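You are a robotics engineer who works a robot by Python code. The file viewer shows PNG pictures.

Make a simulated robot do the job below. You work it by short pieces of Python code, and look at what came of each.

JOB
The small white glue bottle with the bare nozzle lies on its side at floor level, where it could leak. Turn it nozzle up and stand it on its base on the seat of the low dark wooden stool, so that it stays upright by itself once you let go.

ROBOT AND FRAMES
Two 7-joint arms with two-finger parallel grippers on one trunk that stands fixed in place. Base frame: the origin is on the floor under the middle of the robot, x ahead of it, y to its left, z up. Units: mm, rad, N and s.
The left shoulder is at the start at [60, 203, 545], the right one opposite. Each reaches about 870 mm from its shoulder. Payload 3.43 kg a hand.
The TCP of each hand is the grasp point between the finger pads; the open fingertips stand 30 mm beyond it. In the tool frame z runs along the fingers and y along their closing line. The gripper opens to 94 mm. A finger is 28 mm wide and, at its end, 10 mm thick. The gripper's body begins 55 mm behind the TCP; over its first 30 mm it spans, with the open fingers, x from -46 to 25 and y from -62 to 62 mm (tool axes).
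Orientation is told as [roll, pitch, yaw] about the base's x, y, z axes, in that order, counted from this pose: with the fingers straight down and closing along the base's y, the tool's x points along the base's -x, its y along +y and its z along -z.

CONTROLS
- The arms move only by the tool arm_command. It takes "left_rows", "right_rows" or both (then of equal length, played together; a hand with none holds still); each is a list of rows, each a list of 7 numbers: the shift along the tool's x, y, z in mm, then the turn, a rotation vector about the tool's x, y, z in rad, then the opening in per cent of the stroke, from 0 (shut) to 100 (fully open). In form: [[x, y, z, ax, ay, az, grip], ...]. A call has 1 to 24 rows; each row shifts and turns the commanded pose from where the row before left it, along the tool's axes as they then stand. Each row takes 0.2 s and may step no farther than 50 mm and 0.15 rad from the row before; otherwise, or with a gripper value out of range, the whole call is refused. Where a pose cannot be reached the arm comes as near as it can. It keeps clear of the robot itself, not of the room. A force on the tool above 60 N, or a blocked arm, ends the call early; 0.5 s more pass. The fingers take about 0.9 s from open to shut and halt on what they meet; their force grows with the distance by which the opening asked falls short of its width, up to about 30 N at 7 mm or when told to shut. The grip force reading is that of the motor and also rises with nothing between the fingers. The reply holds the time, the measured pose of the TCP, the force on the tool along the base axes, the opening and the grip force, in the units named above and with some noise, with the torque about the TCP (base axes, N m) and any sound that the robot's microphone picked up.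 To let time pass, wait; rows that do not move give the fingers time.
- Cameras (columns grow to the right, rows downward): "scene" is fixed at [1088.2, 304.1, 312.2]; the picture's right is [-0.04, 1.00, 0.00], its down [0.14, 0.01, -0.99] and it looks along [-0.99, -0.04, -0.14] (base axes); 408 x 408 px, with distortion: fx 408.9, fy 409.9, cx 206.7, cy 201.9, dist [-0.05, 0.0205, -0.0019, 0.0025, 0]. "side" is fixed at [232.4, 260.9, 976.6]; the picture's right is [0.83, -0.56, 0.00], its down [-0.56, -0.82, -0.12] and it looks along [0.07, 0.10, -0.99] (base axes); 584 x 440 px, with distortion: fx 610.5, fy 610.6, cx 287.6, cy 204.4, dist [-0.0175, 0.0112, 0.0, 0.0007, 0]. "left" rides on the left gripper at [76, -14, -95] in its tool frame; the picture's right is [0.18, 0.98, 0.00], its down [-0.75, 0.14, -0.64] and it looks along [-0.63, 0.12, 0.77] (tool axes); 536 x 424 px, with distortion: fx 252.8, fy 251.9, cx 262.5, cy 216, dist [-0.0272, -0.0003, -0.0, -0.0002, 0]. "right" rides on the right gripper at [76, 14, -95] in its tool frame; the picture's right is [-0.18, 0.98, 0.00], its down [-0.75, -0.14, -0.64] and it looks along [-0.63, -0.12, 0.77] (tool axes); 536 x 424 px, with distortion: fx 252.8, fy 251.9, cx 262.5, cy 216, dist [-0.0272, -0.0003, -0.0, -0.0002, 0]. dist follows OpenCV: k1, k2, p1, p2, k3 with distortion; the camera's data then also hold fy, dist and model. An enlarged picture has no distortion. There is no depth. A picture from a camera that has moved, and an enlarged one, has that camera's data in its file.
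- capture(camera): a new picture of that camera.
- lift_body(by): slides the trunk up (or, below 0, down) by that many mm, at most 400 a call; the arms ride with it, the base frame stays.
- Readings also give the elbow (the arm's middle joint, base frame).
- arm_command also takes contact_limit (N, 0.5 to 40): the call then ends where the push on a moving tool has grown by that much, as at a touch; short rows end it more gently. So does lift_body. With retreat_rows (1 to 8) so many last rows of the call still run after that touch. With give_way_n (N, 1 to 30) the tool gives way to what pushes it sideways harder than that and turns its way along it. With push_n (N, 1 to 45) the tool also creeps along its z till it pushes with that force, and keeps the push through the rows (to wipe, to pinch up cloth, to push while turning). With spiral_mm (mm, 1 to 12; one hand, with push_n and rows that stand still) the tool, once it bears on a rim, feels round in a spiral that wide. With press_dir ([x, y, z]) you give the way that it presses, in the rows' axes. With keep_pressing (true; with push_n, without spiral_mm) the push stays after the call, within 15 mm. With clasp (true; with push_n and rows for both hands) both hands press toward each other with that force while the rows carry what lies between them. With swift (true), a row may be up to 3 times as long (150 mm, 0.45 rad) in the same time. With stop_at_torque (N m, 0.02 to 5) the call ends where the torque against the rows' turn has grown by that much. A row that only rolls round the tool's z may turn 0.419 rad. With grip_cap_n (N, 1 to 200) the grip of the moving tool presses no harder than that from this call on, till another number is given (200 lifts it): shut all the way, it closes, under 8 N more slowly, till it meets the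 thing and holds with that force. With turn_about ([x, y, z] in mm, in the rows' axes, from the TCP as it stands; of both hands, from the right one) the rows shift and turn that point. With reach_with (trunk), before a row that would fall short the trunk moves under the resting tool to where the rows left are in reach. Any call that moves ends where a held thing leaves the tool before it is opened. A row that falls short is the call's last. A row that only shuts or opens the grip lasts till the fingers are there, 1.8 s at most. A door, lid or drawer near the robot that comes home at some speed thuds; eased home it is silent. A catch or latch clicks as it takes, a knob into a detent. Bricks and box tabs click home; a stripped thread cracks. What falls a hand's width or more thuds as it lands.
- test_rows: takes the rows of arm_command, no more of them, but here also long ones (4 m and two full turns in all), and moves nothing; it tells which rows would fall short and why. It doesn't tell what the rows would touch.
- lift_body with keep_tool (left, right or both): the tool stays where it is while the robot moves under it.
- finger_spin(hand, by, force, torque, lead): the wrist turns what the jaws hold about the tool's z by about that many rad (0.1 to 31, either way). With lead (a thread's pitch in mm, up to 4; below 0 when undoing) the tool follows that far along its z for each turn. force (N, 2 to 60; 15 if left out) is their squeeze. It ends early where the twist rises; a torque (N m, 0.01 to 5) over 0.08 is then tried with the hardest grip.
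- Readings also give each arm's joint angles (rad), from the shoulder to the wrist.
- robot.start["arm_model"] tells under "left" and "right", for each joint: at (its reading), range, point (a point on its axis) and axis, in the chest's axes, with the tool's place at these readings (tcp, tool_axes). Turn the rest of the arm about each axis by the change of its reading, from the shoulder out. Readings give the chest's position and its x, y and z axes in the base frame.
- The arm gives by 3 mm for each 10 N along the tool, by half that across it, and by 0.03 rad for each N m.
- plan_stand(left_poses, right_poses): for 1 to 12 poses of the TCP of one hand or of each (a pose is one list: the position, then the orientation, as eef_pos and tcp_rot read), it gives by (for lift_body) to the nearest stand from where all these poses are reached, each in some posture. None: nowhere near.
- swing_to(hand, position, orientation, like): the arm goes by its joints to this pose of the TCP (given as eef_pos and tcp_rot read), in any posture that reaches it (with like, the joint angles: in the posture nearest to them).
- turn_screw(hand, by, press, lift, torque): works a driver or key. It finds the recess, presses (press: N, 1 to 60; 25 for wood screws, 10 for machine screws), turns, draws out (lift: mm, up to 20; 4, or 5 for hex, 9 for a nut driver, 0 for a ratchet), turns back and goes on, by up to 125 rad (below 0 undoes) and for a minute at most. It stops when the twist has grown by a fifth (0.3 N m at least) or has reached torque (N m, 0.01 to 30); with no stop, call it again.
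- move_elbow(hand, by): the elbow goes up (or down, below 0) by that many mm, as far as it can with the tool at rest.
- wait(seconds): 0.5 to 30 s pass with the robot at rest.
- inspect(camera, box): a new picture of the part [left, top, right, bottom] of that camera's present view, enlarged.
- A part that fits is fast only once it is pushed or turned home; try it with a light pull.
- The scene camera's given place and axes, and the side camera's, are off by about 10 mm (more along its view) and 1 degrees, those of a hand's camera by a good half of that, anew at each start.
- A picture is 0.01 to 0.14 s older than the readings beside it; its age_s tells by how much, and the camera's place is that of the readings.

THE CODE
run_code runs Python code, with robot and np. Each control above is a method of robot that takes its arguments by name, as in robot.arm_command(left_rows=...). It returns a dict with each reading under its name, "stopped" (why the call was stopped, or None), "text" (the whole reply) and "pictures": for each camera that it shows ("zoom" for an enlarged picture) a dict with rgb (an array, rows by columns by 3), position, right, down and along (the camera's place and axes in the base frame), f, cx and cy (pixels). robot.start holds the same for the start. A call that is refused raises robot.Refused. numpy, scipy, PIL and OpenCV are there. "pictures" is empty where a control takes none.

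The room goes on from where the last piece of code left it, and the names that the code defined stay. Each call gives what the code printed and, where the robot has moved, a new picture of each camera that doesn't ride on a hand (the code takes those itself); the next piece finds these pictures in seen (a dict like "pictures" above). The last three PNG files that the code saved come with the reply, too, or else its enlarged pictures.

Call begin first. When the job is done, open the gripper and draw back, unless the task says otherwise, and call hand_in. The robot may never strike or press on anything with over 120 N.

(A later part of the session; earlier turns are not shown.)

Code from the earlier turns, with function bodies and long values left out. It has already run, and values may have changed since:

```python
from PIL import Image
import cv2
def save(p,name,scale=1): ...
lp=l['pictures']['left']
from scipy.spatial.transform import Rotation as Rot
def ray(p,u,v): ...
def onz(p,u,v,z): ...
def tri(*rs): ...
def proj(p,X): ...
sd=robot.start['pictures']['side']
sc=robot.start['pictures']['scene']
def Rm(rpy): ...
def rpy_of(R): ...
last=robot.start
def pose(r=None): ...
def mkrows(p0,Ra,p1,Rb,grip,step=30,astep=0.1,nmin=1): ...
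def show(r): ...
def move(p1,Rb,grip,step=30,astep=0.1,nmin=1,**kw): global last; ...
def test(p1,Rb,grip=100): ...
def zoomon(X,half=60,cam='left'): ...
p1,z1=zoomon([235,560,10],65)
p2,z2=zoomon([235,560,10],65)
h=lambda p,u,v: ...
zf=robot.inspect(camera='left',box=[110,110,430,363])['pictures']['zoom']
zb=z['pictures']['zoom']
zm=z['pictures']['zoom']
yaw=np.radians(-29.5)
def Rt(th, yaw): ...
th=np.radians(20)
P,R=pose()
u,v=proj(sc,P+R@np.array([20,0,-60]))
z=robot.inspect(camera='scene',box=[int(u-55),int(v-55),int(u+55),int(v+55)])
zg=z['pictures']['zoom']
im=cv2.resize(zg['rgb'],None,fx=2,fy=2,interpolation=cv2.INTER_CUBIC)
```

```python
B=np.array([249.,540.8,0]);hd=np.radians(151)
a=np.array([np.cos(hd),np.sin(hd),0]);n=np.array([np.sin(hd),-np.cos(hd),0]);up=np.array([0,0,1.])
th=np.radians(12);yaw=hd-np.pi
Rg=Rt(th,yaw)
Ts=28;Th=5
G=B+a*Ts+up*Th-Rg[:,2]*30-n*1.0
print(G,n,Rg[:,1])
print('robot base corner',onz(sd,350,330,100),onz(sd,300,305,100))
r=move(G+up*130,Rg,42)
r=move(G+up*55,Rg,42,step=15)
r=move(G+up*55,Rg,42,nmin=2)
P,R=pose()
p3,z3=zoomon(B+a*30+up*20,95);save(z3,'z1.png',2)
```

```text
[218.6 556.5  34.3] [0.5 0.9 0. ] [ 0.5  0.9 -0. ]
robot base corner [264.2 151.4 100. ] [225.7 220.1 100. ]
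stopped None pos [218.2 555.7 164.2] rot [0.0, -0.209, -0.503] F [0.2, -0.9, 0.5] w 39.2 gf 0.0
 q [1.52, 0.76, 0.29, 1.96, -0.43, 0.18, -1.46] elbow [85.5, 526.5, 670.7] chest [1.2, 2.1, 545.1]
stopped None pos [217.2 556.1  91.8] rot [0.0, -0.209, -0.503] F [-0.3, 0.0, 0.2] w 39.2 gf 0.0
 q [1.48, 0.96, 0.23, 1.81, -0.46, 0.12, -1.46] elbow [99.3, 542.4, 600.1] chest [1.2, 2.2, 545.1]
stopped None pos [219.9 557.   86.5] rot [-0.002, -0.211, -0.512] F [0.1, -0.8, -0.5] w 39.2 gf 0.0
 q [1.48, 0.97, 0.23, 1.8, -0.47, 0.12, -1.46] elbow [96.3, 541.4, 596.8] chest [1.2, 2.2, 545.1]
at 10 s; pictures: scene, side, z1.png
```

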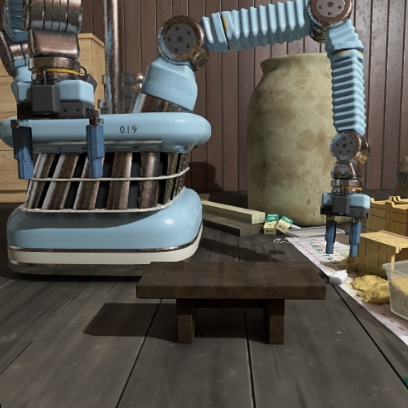

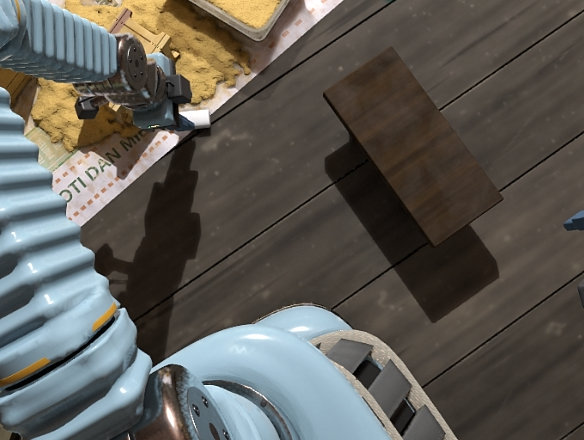

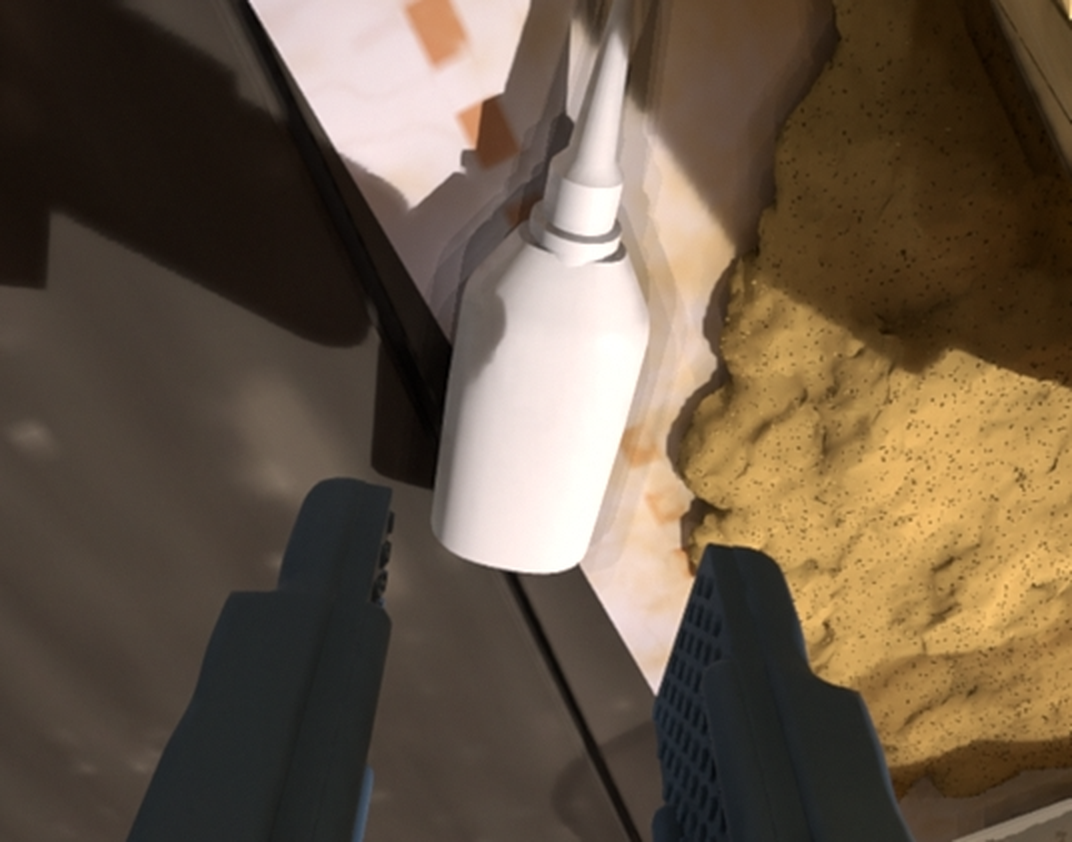

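```python
def sn(X): 
    d=np.array(X)-B; return np.array([d@a,d@n,d[2]])
for nm,(u,v) in dict(bl=(432,520),br=(586,555),sl=(462,300),sr=(649,322),tip=(622,5),ml=(445,400),mr=(622,430)).items(): print(nm,sn(onz(z3,u/2,v/2,9)))
print('heap',sn(onz(z3,682/2,465/2,2)),sn(onz(z3,722/2,340/2,2)))
print('collar',[sn(tri(h(z3,592,184),h(z1,533,93),h(z2,537,160))[0])])
print('orange',tri(h(z3,487,131),h(z1,440,78),h(z2,436,123)))
P,R=pose()
for (u,v) in [(391,489),(708,545),(655,705)]:
    o,d=ray(z3,u/2,v/2); o=R.T@(o-P);d=R.T@d; print('finger corner in tool',o+d*(30-o[2])/d[2])
print('tip now',sn(P+R[:,2]*30))
```

```text
bl [  0.3 -14.2   9. ]
br [-1.9 14.5  9. ]
sl [ 42.4 -14.3   9. ]
sr [44.5 13.8  9. ]
tip [83.6 -0.1  9. ]
ml [ 25.  -14.8   9. ]
mr [25.3 14.5  9. ]
heap [15.8 27.8  2. ] [40.  27.2  2. ]
collar [array([65.3,  0.5, 14.8])]
orange (array([186.5, 559.6,   1.4]), [0.5, 1.2, 0.8])
finger corner in tool [ 14.7 -19.6  30. ]
finger corner in tool [14.5 21.1 30. ]
finger corner in tool [-11.5  21.1  30. ]
tip now [27.  -0.  57.2]
at 10 s; pictures: none, as the robot has not moved
```

```python
def shift(d,grip,nrows=1,still=0,**kw):
    global last
    P,R=pose()
    v=R.T@np.array(d,float)/nrows
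    rows=[[*map(float,v),0,0,0,float(grip)]]*nrows+[[0,0,0,0,0,0,float(grip)]]*still
    last=robot.arm_command(left_rows=rows,**kw)
    show(last);P,R=pose();print(' tip',sn(P+R[:,2]*30));return last
r=shift(-up*32-n*1.0,41,8,2,contact_limit=4)
p4,z4=zoomon(B+a*30+up*10,110);save(z4,'z1.png',2)
z=robot.inspect(camera='scene',box=[300,190,408,298]); save(z['pictures']['zoom'],'z2.png',2)
```

```text
stopped None pos [220.1 555.3  56.5] rot [-0.002, -0.211, -0.512] F [0.0, 0.9, -0.2] w 39.2 gf 0.1
 q [1.47, 1.06, 0.21, 1.72, -0.48, 0.1, -1.46] elbow [100.4, 543.6, 564.7] chest [1.2, 2.2, 545.1]
 tip [26.  -1.4 27.2]
at 12 s; pictures: scene, side, z1.png, z2.png
```

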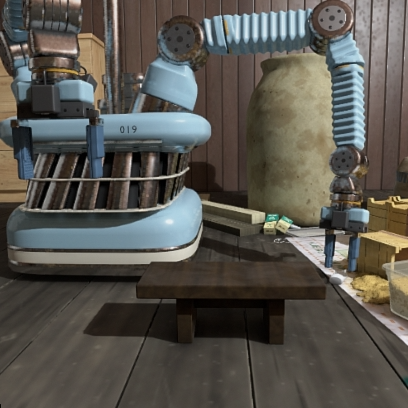

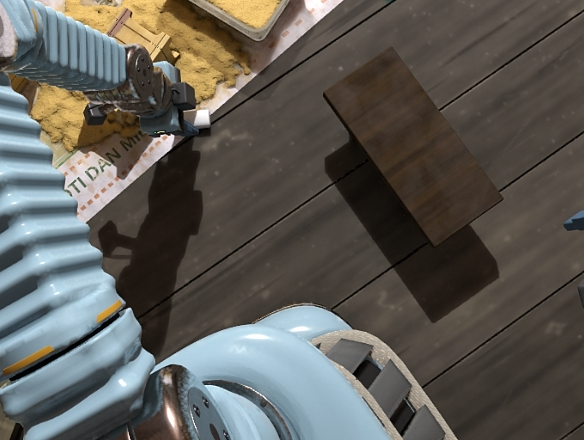

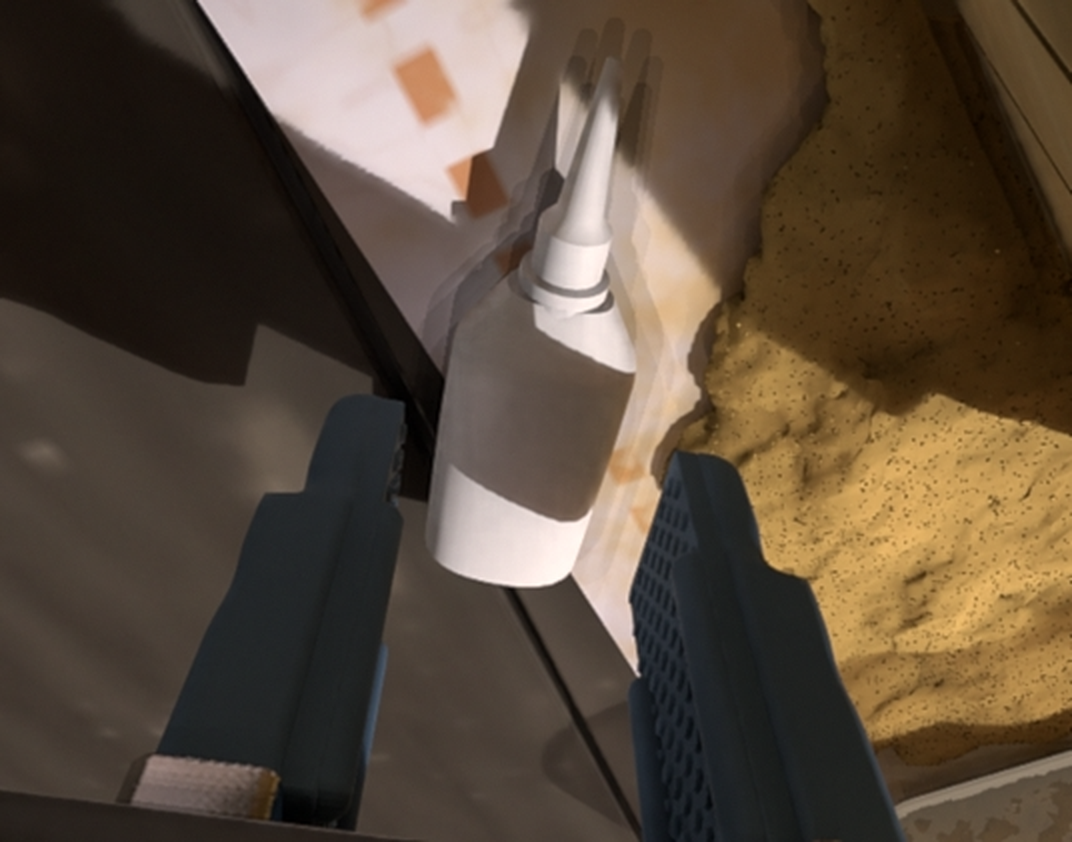

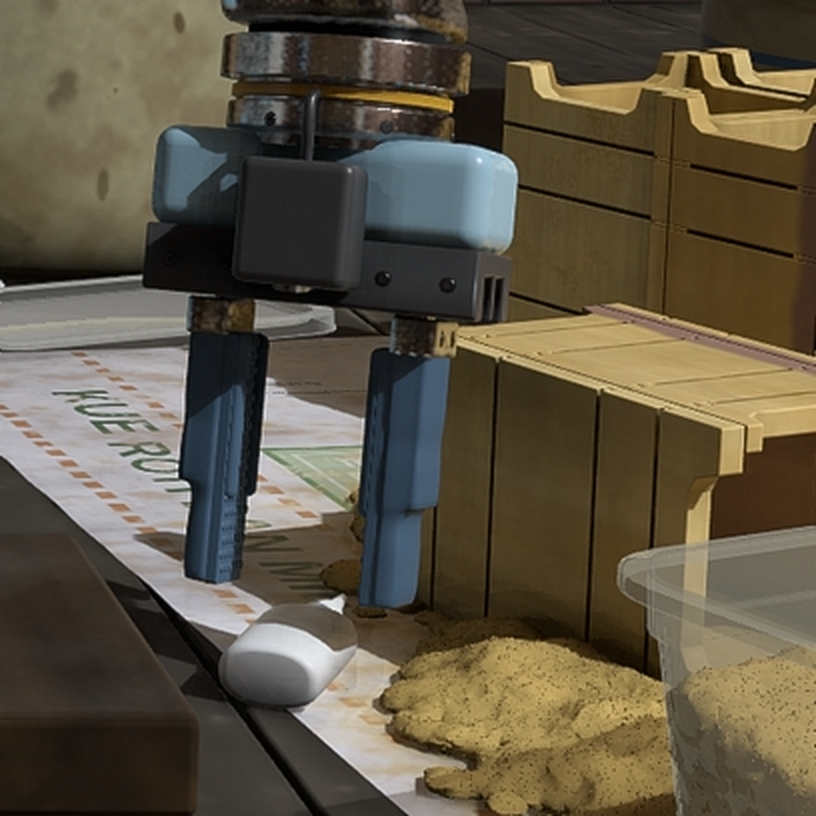

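```python
r=shift([0,0,0],38,1,3)
r=shift(-up*21.5+n*0.2,38,11,2,contact_limit=3)
p4,z4=zoomon(B+a*30+up*10,110);save(z4,'z1.png',2)
z=robot.inspect(camera='scene',box=[305,215,385,295]); save(z['pictures']['zoom'],'z2.png',2)
```

```text
stopped None pos [220.2 555.4  56.8] rot [-0.003, -0.211, -0.512] F [-0.4, 0.6, -0.3] w 36.2 gf 0.1
 q [1.47, 1.06, 0.21, 1.72, -0.48, 0.11, -1.46] elbow [100.4, 543.6, 564.7] chest [1.2, 2.2, 545.1]
 tip [26.  -1.3 27.5]
stopped stopped in row 13 (left hand): the force on the tool changed by as much as was asked; the commanded pose now lies on the row's line, as far along as the tool got pos [219.  556.6  32.6] rot [-0.002, -0.211, -0.512] F [0.6, -0.6, 2.0] w 36.2 gf 0.1
 q [1.47, 1.12, 0.21, 1.66, -0.48, 0.1, -1.47] elbow [100.3, 544.1, 543.0] chest [1.2, 2.1, 545.1]
 tip [27.6 -0.8  3.3]
at 17 s; pictures: scene, side, z1.png, z2.png
```

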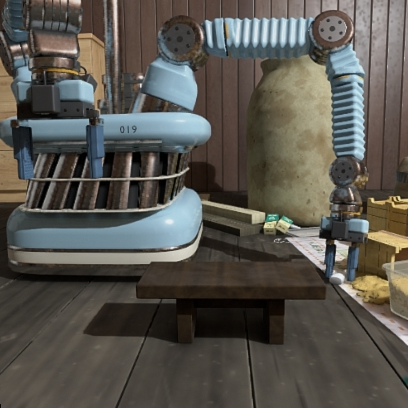

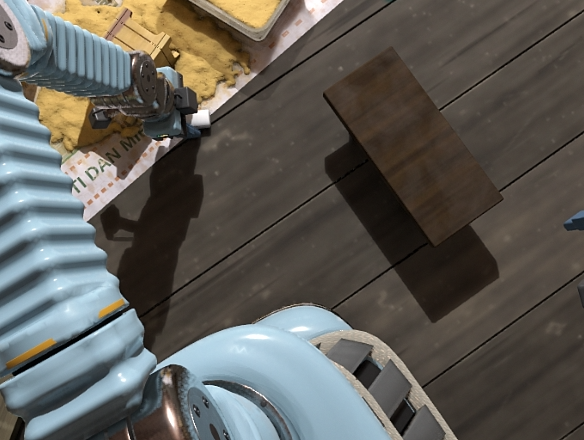

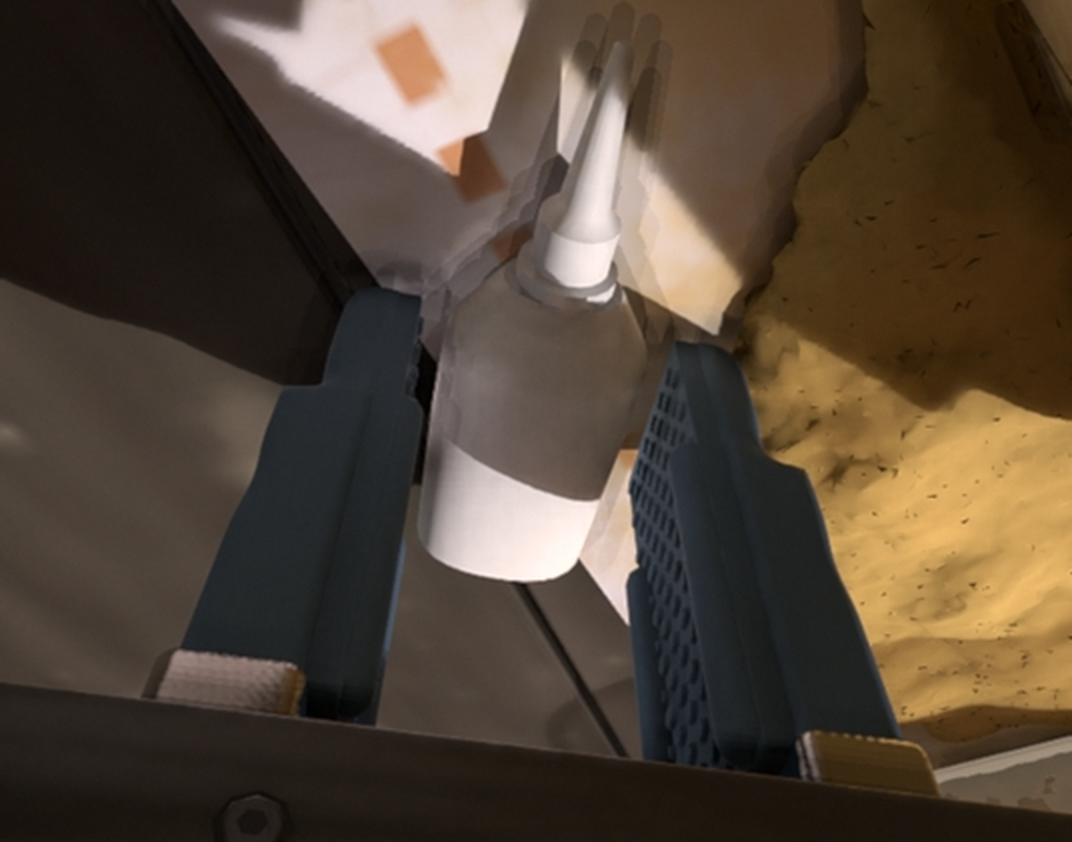

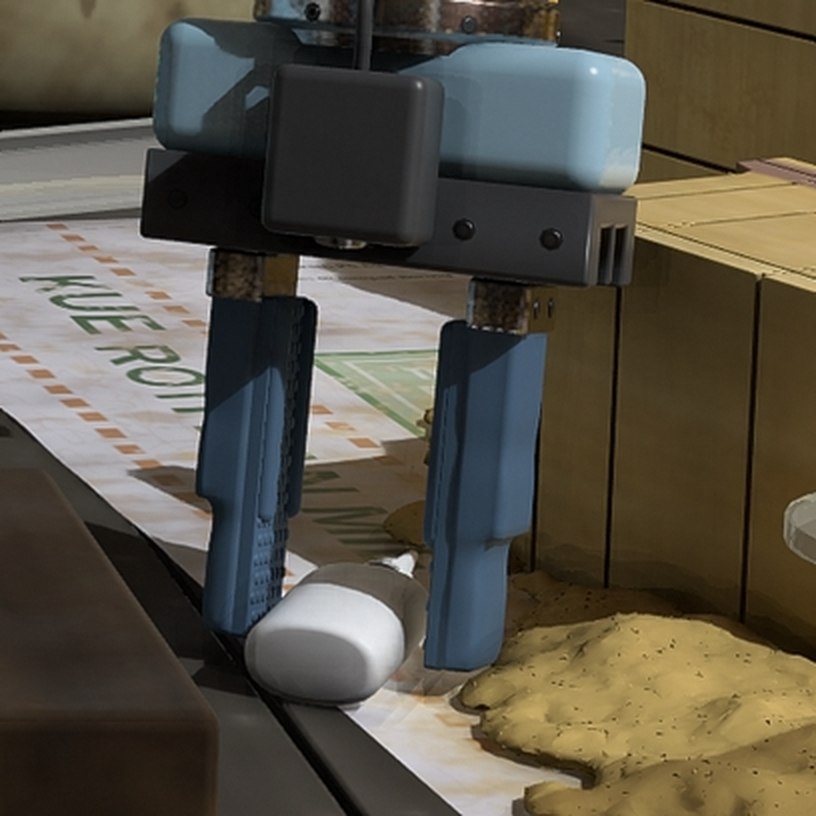

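```python
r=shift(up*1.2,38,1,2)
r=shift([0,0,0],0,1,5,grip_cap_n=6)
print(r['text'])
p5,z5=zoomon(B+a*30+up*10,110);save(z5,'z1.png',2)
z=robot.inspect(camera='scene',box=[305,215,385,295]); save(z['pictures']['zoom'],'z2.png',2)
```

```text
stopped None pos [219.5 556.4  33.5] rot [-0.003, -0.211, -0.512] F [-0.2, 0.2, -0.2] w 36.2 gf 0.0
 q [1.47, 1.12, 0.21, 1.66, -0.48, 0.11, -1.47] elbow [104.2, 546.4, 542.2] chest [1.2, 2.2, 545.1]
 tip [27.1 -0.8  4.2]
stopped None pos [219.6 556.5  33.7] rot [-0.008, -0.209, -0.513] F [-0.7, -0.8, 2.2] w 28.0 gf 7.8
 q [1.47, 1.12, 0.21, 1.66, -0.48, 0.11, -1.47] elbow [100.9, 546.4, 544.2] chest [1.2, 2.1, 545.1]
 tip [27.1 -0.8  4.4]
clock: 19.2
left_eef_pos: [219.6, 556.5, 33.7]
left_tcp_rot: [-0.008, -0.209, -0.513]
left_ft_force: [-0.7, -0.8, 2.2]
left_mean force: [0.13, 0.19, 1.29]
left_wrist_torque: [0.01, 0.02, 0.01]
left_grip_width: 28.0
left_grip_force: 7.8
left_joint angles: [1.466, 1.121, 0.209, 1.658, -0.485, 0.113, -1.468]
left_elbow: [100.9, 546.4, 544.2]
right_eef_pos: [529.1, 68.3, 287.8]
right_tcp_rot: [-0.002, 0.003, 0.0]
right_ft_force: [-1.0, 0.1, 0.2]
right_mean force: [-0.1, -0.07, 0.12]
right_wrist_torque: [-0.01, 0.0, -0.01]
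right_grip_width: 94.0
right_grip_force: 0.1
right_joint angles: [-0.644, 1.157, -0.271, 1.456, -0.086, 0.721, 0.581]
right_elbow: [326.9, -62.4, 708.0]
left joints allow a turn about the tool's z of: [2.269, -6.109]
trunk travel left (down, up): [-100.0, 150.0]
chest position: [1.2, 2.1, 545.1]
chest axes: [[1.0, 0.0, -0.002], [0.0, 1.0, -0.0022], [0.002, 0.0022, 1.0]]
at 19 s; pictures: scene, side, z1.png, z2.png
```

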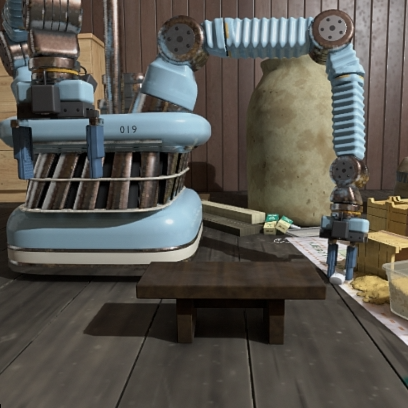

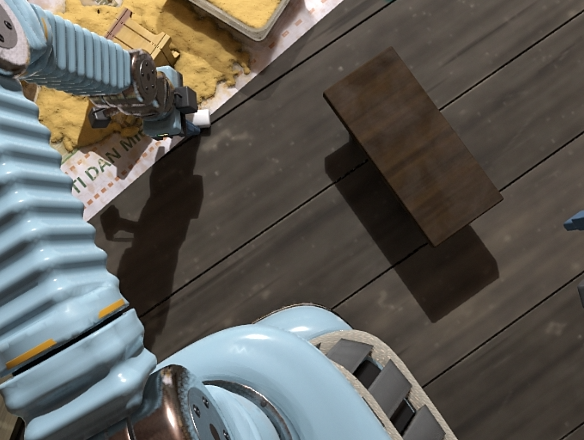

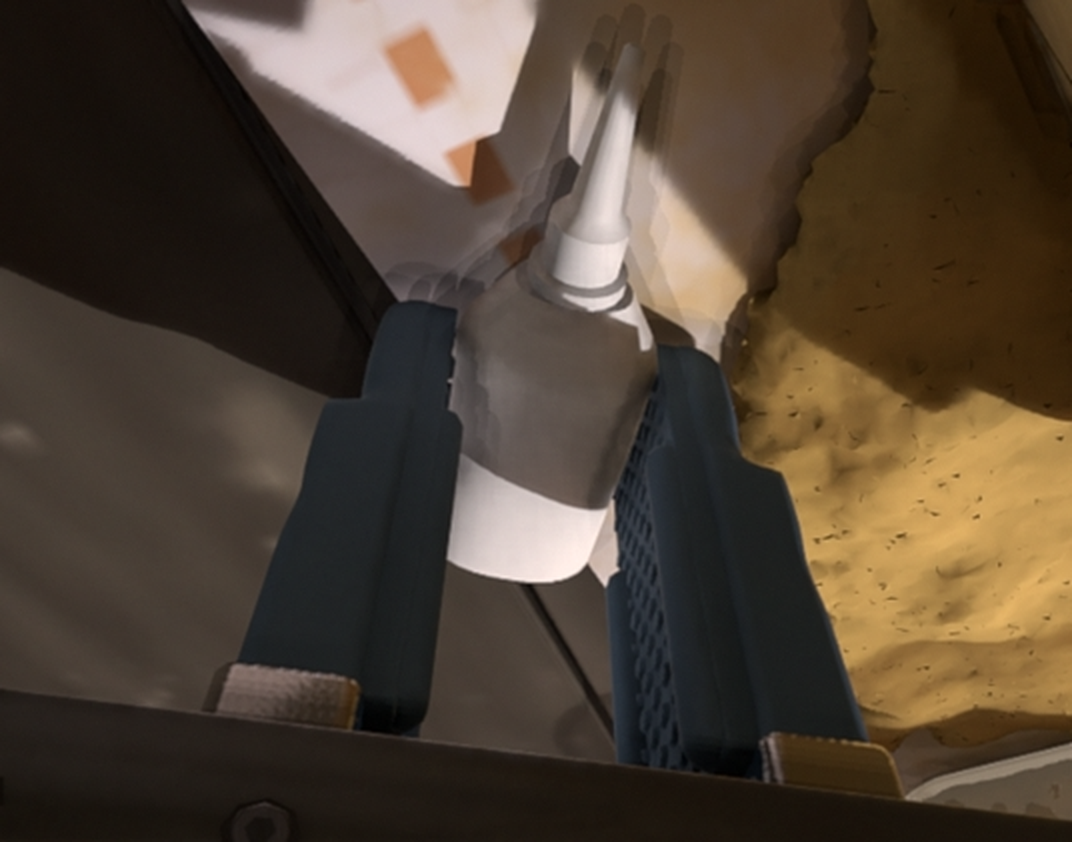

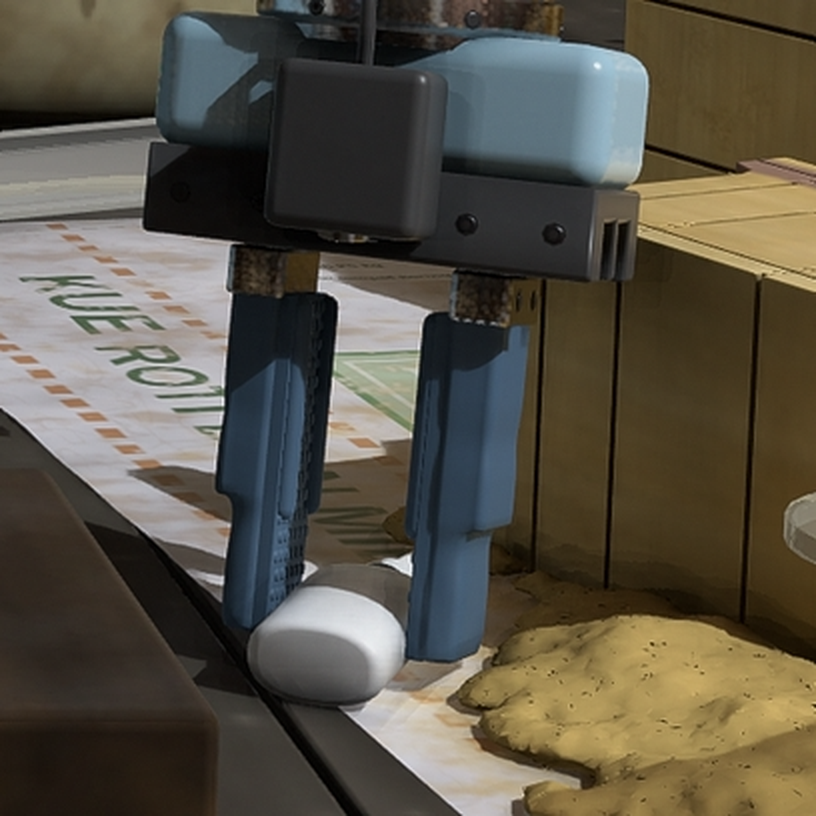

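```python
Pg,Rgr=pose()
# bottle in tool frame
ax_t=Rgr.T@a; base_t=Rgr.T@(B-a*2+up*9-n*0.8-Pg); print(np.round(ax_t,3).tolist(),base_t)
r=shift(up*30,0,8,2)
def handzoom(): return robot.inspect(camera='left',box=[122,60,400,280])['pictures']['zoom']
za=handzoom();save(za,'z1.png',2)
r=shift(up*110,0,10,2)
zb=handzoom();save(zb,'z2.png',2)
```

```text
[0.978, -0.009, -0.207] [-29.4   0.2  31.5]
stopped None pos [218.  557.1  63.8] rot [-0.008, -0.209, -0.513] F [-0.6, 0.3, -0.4] w 28.0 gf 7.7
 q [1.47, 1.04, 0.22, 1.74, -0.48, 0.12, -1.46] elbow [98.8, 540.7, 575.5] chest [1.2, 2.2, 545.1]
 tip [28.8 -1.1 34.5]
stopped None pos [218.1 556.1 175. ] rot [-0.008, -0.209, -0.513] F [1.0, -0.4, -0.7] w 28.0 gf 7.2
 q [1.53, 0.73, 0.31, 1.97, -0.45, 0.21, -1.44] elbow [80.5, 520.5, 676.2] chest [1.2, 2.2, 545.1]
 tip [ 28.2  -1.9 145.7]
at 24 s; pictures: scene, side, z1.png, z2.png
```

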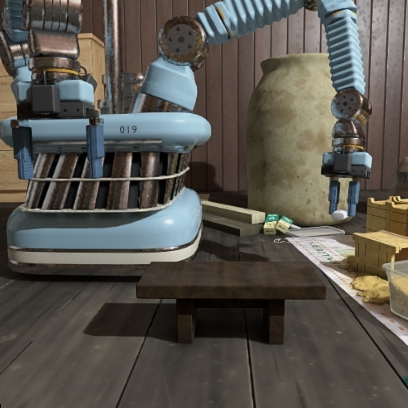

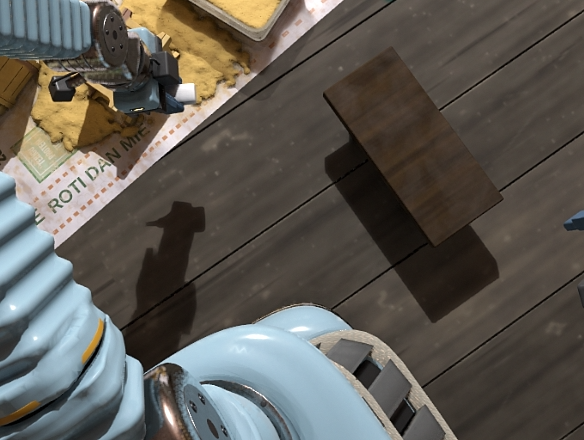

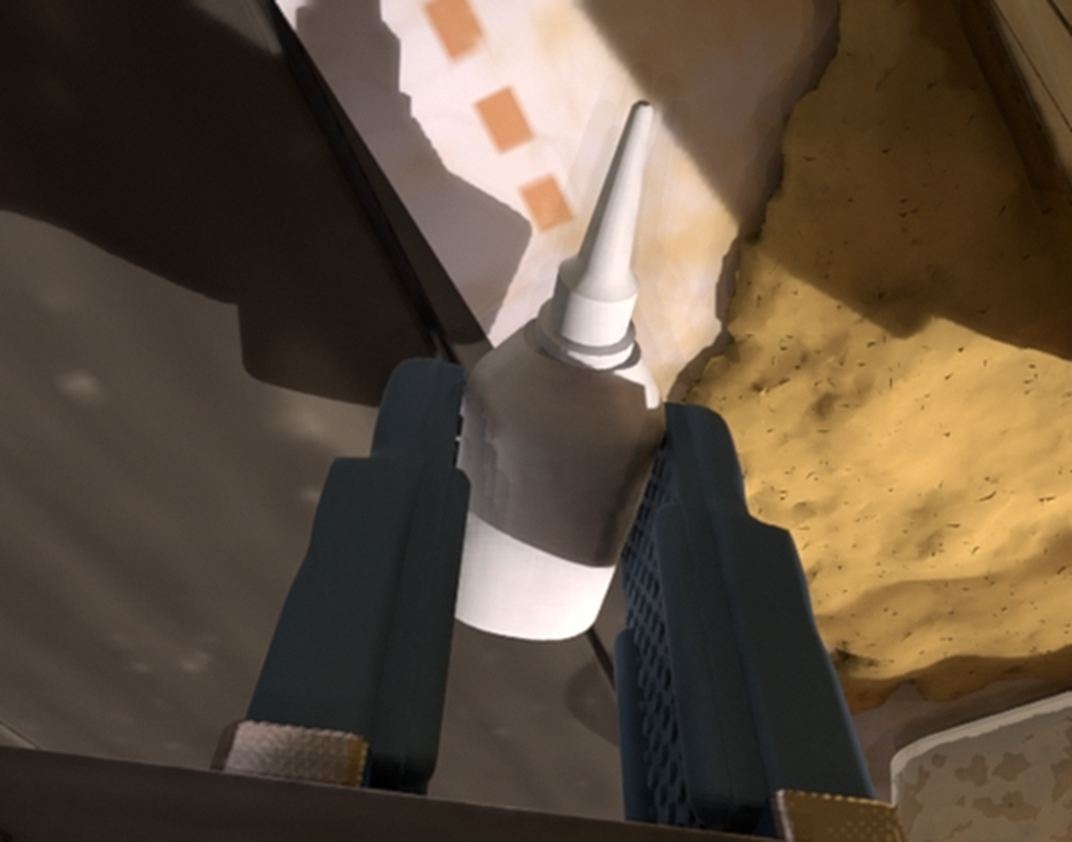

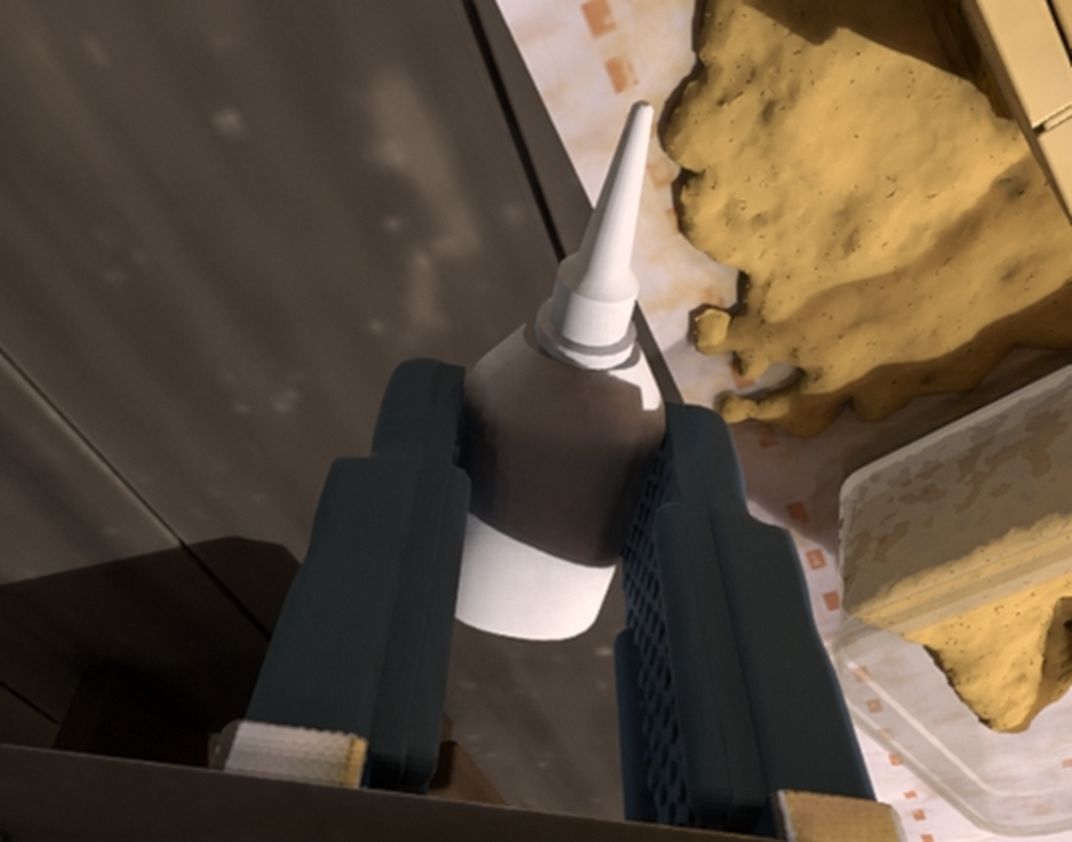

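```python
thp=np.pi/2-np.arctan2(0.207,0.978); yawp=np.radians(-25)
Rp=Rt(thp,yawp)
print(np.round(Rp@ax_t,3).tolist(), Rp@base_t)
P,R=pose()
W1=np.array([260,520,230.]);W2=np.array([410,385,240.]);W3=np.array([485,335,108.])-Rp@base_t
rows=mkrows(P,R,W1,R,0,50,0.15)+mkrows(W1,R,W2,Rp,0,50,0.12)+mkrows(W2,Rp,W3,Rp,0,50,0.15)
print(len(rows),W3,robot.test_rows(left_rows=rows)['text'])
r=move(W1,R,0,step=15)
r=move((W1+W2)/2,Rt(np.radians(45),np.radians(-27)),0,step=15,astep=0.06)
```

```text
[-0.371, 0.164, -0.914] [ 33.5 -15.4  22.3]
16 [451.5 350.4  85.7] every row is in reach
stopped None pos [261.1 519.4 231.3] rot [-0.008, -0.207, -0.513] F [0.6, -0.7, 0.2] w 28.0 gf 7.5
 q [1.38, 0.56, 0.28, 2.11, -0.41, 0.21, -1.31] elbow [111.4, 488.6, 727.2] chest [1.3, 2.1, 545.1]
stopped None pos [334.7 452.7 233.4] rot [0.005, -0.784, -0.474] F [-0.1, -0.2, -0.1] w 28.0 gf 7.6
 q [1.94, 0.98, 0.94, 2.14, -0.34, 0.17, -1.6] elbow [-19.5, 532.7, 607.5] chest [1.1, 2.1, 545.1]
at 28 s; pictures: scene, side
```

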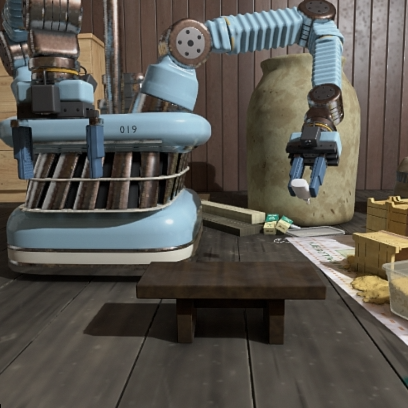

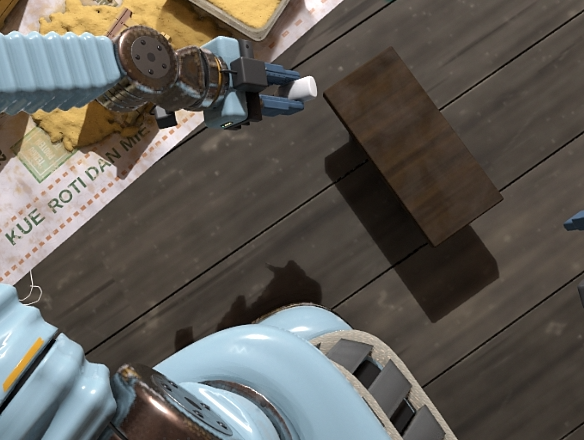

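```python
r=move([330,450,240],Rt(np.radians(-5),np.radians(-27)),0,step=30,astep=0.14)
P,R=pose();print(np.round(R@ax_t,3).tolist());print(r['text'])
zb=handzoom();save(zb,'z2.png',2)
z=robot.inspect(camera='side',box=[130,40,400,240]); save(z['pictures']['zoom'],'z1.png',2)
```

```text
stopped None pos [330.  449.9 239.7] rot [0.003, 0.081, -0.47] F [-0.6, -0.2, 0.1] w 28.0 gf 6.9
 q [0.31, 0.65, -0.51, 2.13, -0.2, 0.22, -0.96] elbow [276.7, 371.8, 752.0] chest [1.6, 1.8, 545.1]
[-0.858, 0.426, 0.286]
clock: 30.0
left_eef_pos: [330.0, 449.9, 239.7]
left_tcp_rot: [0.003, 0.081, -0.47]
left_ft_force: [-0.6, -0.2, 0.1]
left_wrist_torque: [-0.02, 0.0, -0.02]
left_grip_width: 28.0
left_grip_force: 6.9
left_joint angles: [0.314, 0.654, -0.506, 2.135, -0.201, 0.216, -0.963]
left_elbow: [276.7, 371.8, 752.0]
right_eef_pos: [529.2, 68.1, 287.8]
right_tcp_rot: [-0.002, 0.003, 0.0]
right_ft_force: [0.2, 0.6, -0.9]
right_wrist_torque: [0.04, 0.02, -0.02]
right_grip_width: 94.0
right_grip_force: 0.1
right_joint angles: [-0.646, 1.155, -0.271, 1.457, -0.086, 0.721, 0.581]
right_elbow: [325.6, -60.4, 711.0]
left joints allow a turn about the tool's z of: [2.967, -5.236]
trunk travel left (down, up): [-100.0, 150.0]
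chest position: [1.6, 1.8, 545.1]
chest axes: [[1.0, -0.0001, -0.0027], [0.0001, 1.0, -0.0017], [0.0027, 0.0017, 1.0]]
at 30 s; pictures: scene, side, z2.png, z1.png
```

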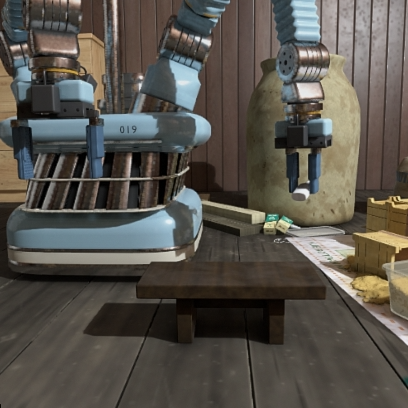

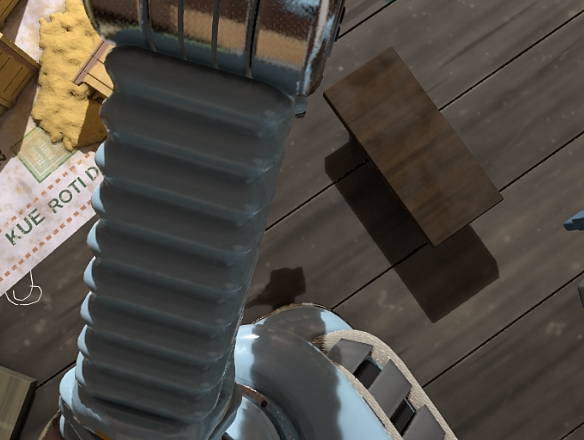

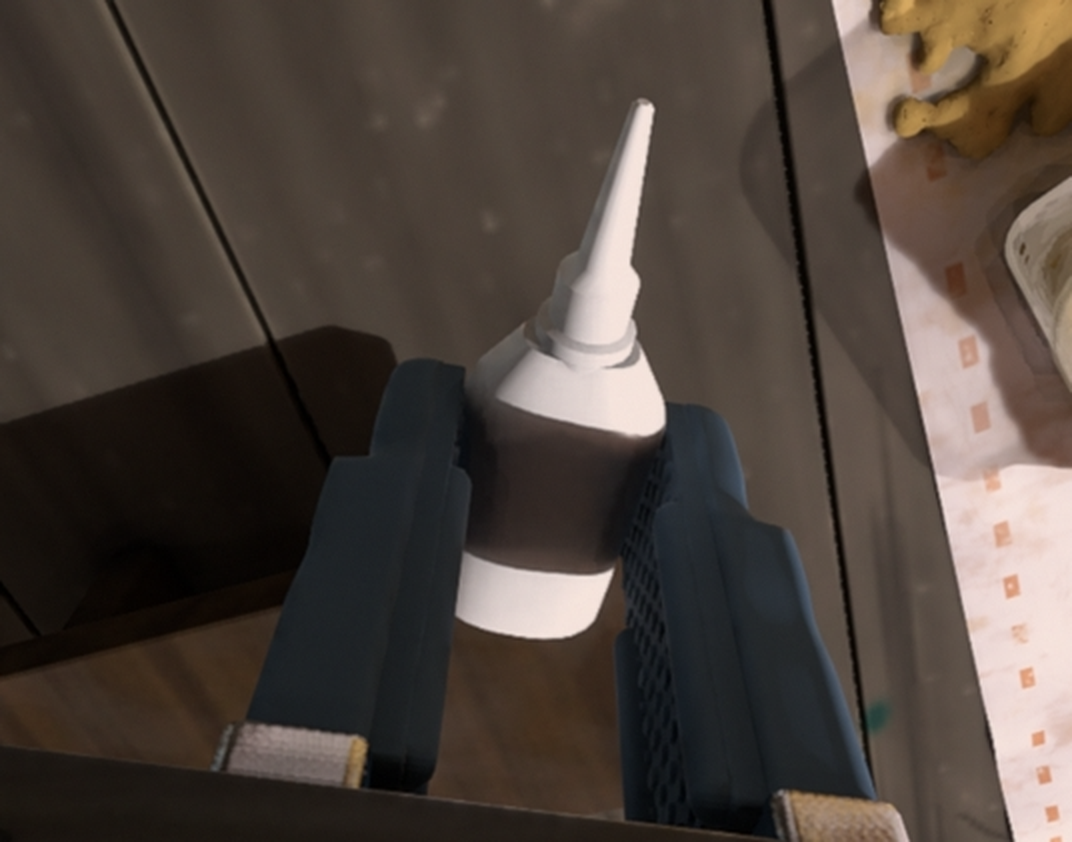

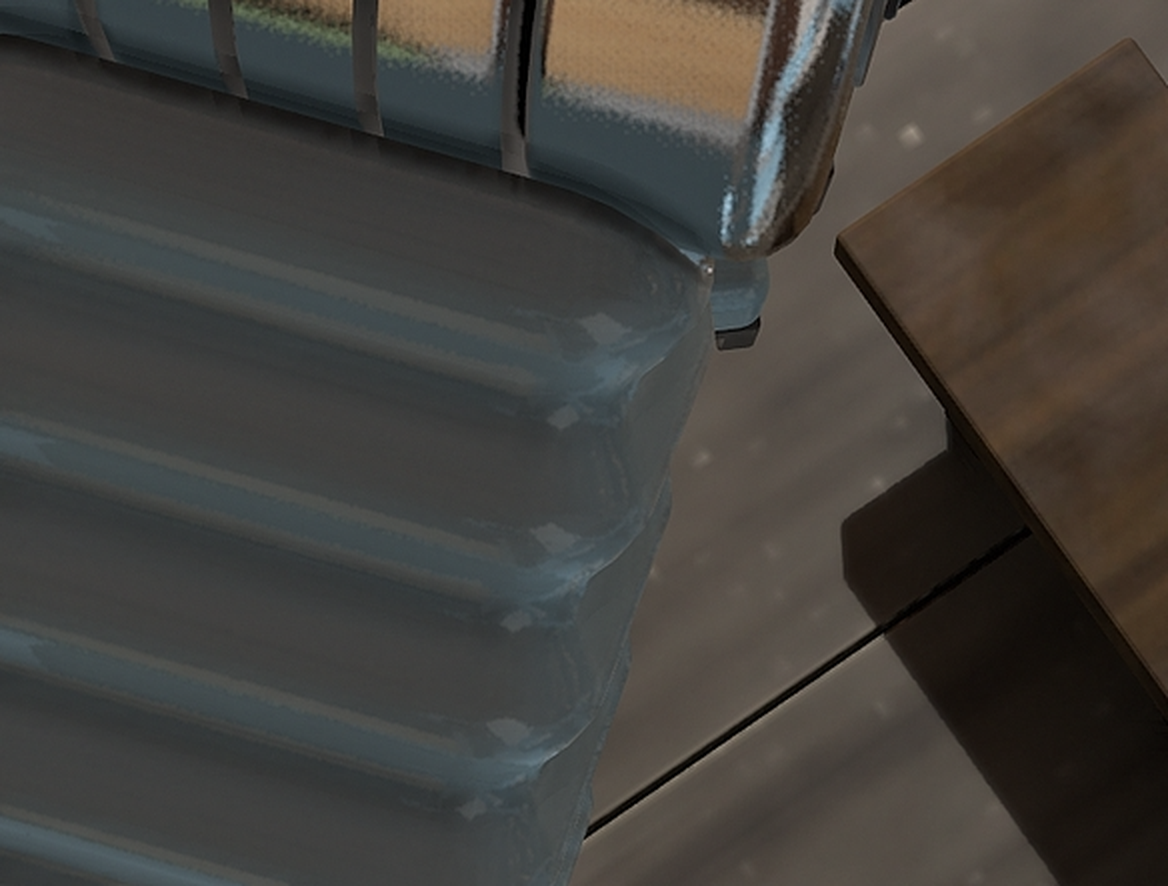

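```python
yawp=np.radians(155)
Rp=Rt(-thp,yawp)
print('final axis',np.round(Rp@ax_t,3).tolist(),'tool z',np.round(Rp[:,2],2).tolist(),Rp@base_t)
P,R=pose()
Wa=np.array([340,450,245.])
Ra1=Rt(np.radians(-5),np.radians(64));Ra2=Rt(np.radians(-5),yawp)
W2=np.array([420,375,240.]);W3=np.array([485,335,108.])-Rp@base_t
rows=mkrows(P,R,Wa,Ra1,0,100,0.4)+mkrows(Wa,Ra1,Wa,Ra2,0,100,0.4)+mkrows(Wa,Ra2,W2,Rp,0,50,0.15)+mkrows(W2,Rp,W3,Rp,0,50,0.15)
Rr=R.copy();els=[]
for row in rows:
    Rr=Rr@Rot.from_rotvec(row[3:6]).as_matrix(); els.append(round(float(np.degrees(np.arcsin(np.clip((Rr@ax_t)[2],-1,1))))))
print(len(rows),W3,els); t=robot.test_rows(left_rows=rows)['text'];print(t)
if 'every row' in t and min(els)>5:
    r=move(Wa,Ra1,0,astep=0.13)
    r=move(Wa,Ra2,0,astep=0.13)
    P,R=pose();print(np.round(R@ax_t,3).tolist())
```

```text
final axis [0.003, 0.008, 1.0] tool z [0.89, -0.41, -0.21] [ 22.3 -10.6 -35.3]
20 [462.7 345.6 143.3] [17, 17, 17, 17, 17, 17, 17, 17, 25, 33, 41, 49, 58, 66, 74, 82, 90, 90, 90, 90]
every row is in reach
stopped None pos [337.7 450.9 245.8] rot [0.003, 0.091, 1.113] F [-0.7, -0.3, -0.1] w 28.0 gf 7.3
 q [0.23, 0.7, -0.67, 2.07, 0.53, 0.37, -0.1] elbow [291.1, 360.0, 748.0] chest [1.6, 1.8, 545.6]
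stopped None pos [343.1 450.4 243.8] rot [-0.001, 0.089, 2.711] F [0.6, 1.2, 0.3] w 28.0 gf 7.1
 q [0.14, 0.73, -0.81, 2.15, 1.2, 0.35, 0.85] elbow [302.9, 341.2, 750.9] chest [1.6, 1.8, 545.6]
[0.872, -0.391, 0.294]
at 36 s; pictures: scene, side
```

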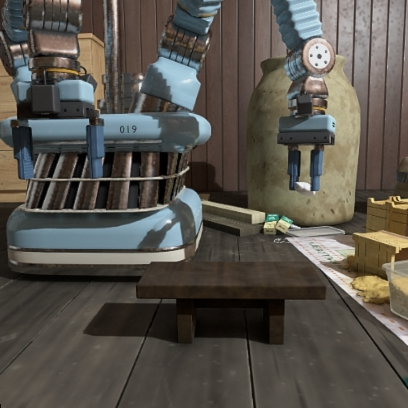

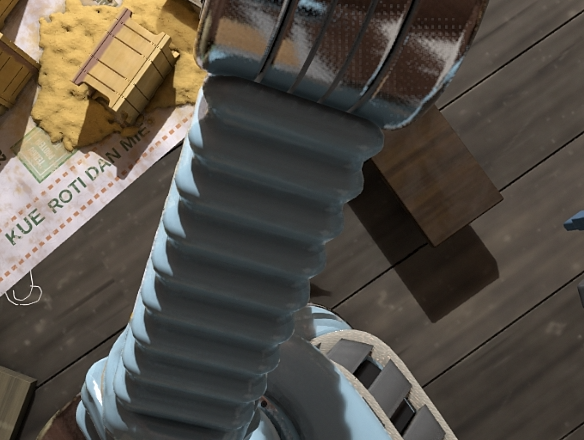

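```python
r=move([385,410,245],Rt(np.radians(-42),yawp),0,step=15,astep=0.07)
P,R=pose();print(np.round(R@ax_t,3).tolist())
if not r['stopped'] and r['left_elbow'][2]>450:
    r=move([430,362,235],Rp,0,step=15,astep=0.06)
    P,R=pose();print(np.round(R@ax_t,3).tolist())
pl=robot.capture(camera='left')['pictures']['left'];save(pl,'l.png',2)
zb=handzoom();save(zb,'z2.png',2)
```

```text
stopped None pos [385.7 408.6 245. ] rot [-0.001, 0.737, 2.702] F [-0.3, 0.2, -0.3] w 28.0 gf 7.6
 q [0.62, 0.71, -0.41, 2.21, 1.81, 0.79, -0.01] elbow [253.8, 432.7, 717.2] chest [1.8, 0.4, 544.9]
[0.533, -0.241, 0.811]
stopped None pos [428.3 364.1 235.7] rot [-0.003, 1.359, 2.701] F [1.2, 0.5, -0.6] w 28.0 gf 7.4
 q [0.87, 1.03, -0.19, 2.05, 1.8, 1.37, -0.23] elbow [255.3, 485.4, 598.8] chest [1.8, 0.5, 544.9]
[0.006, 0.006, 1.0]
at 41 s; pictures: scene, side, l.png, z2.png
```

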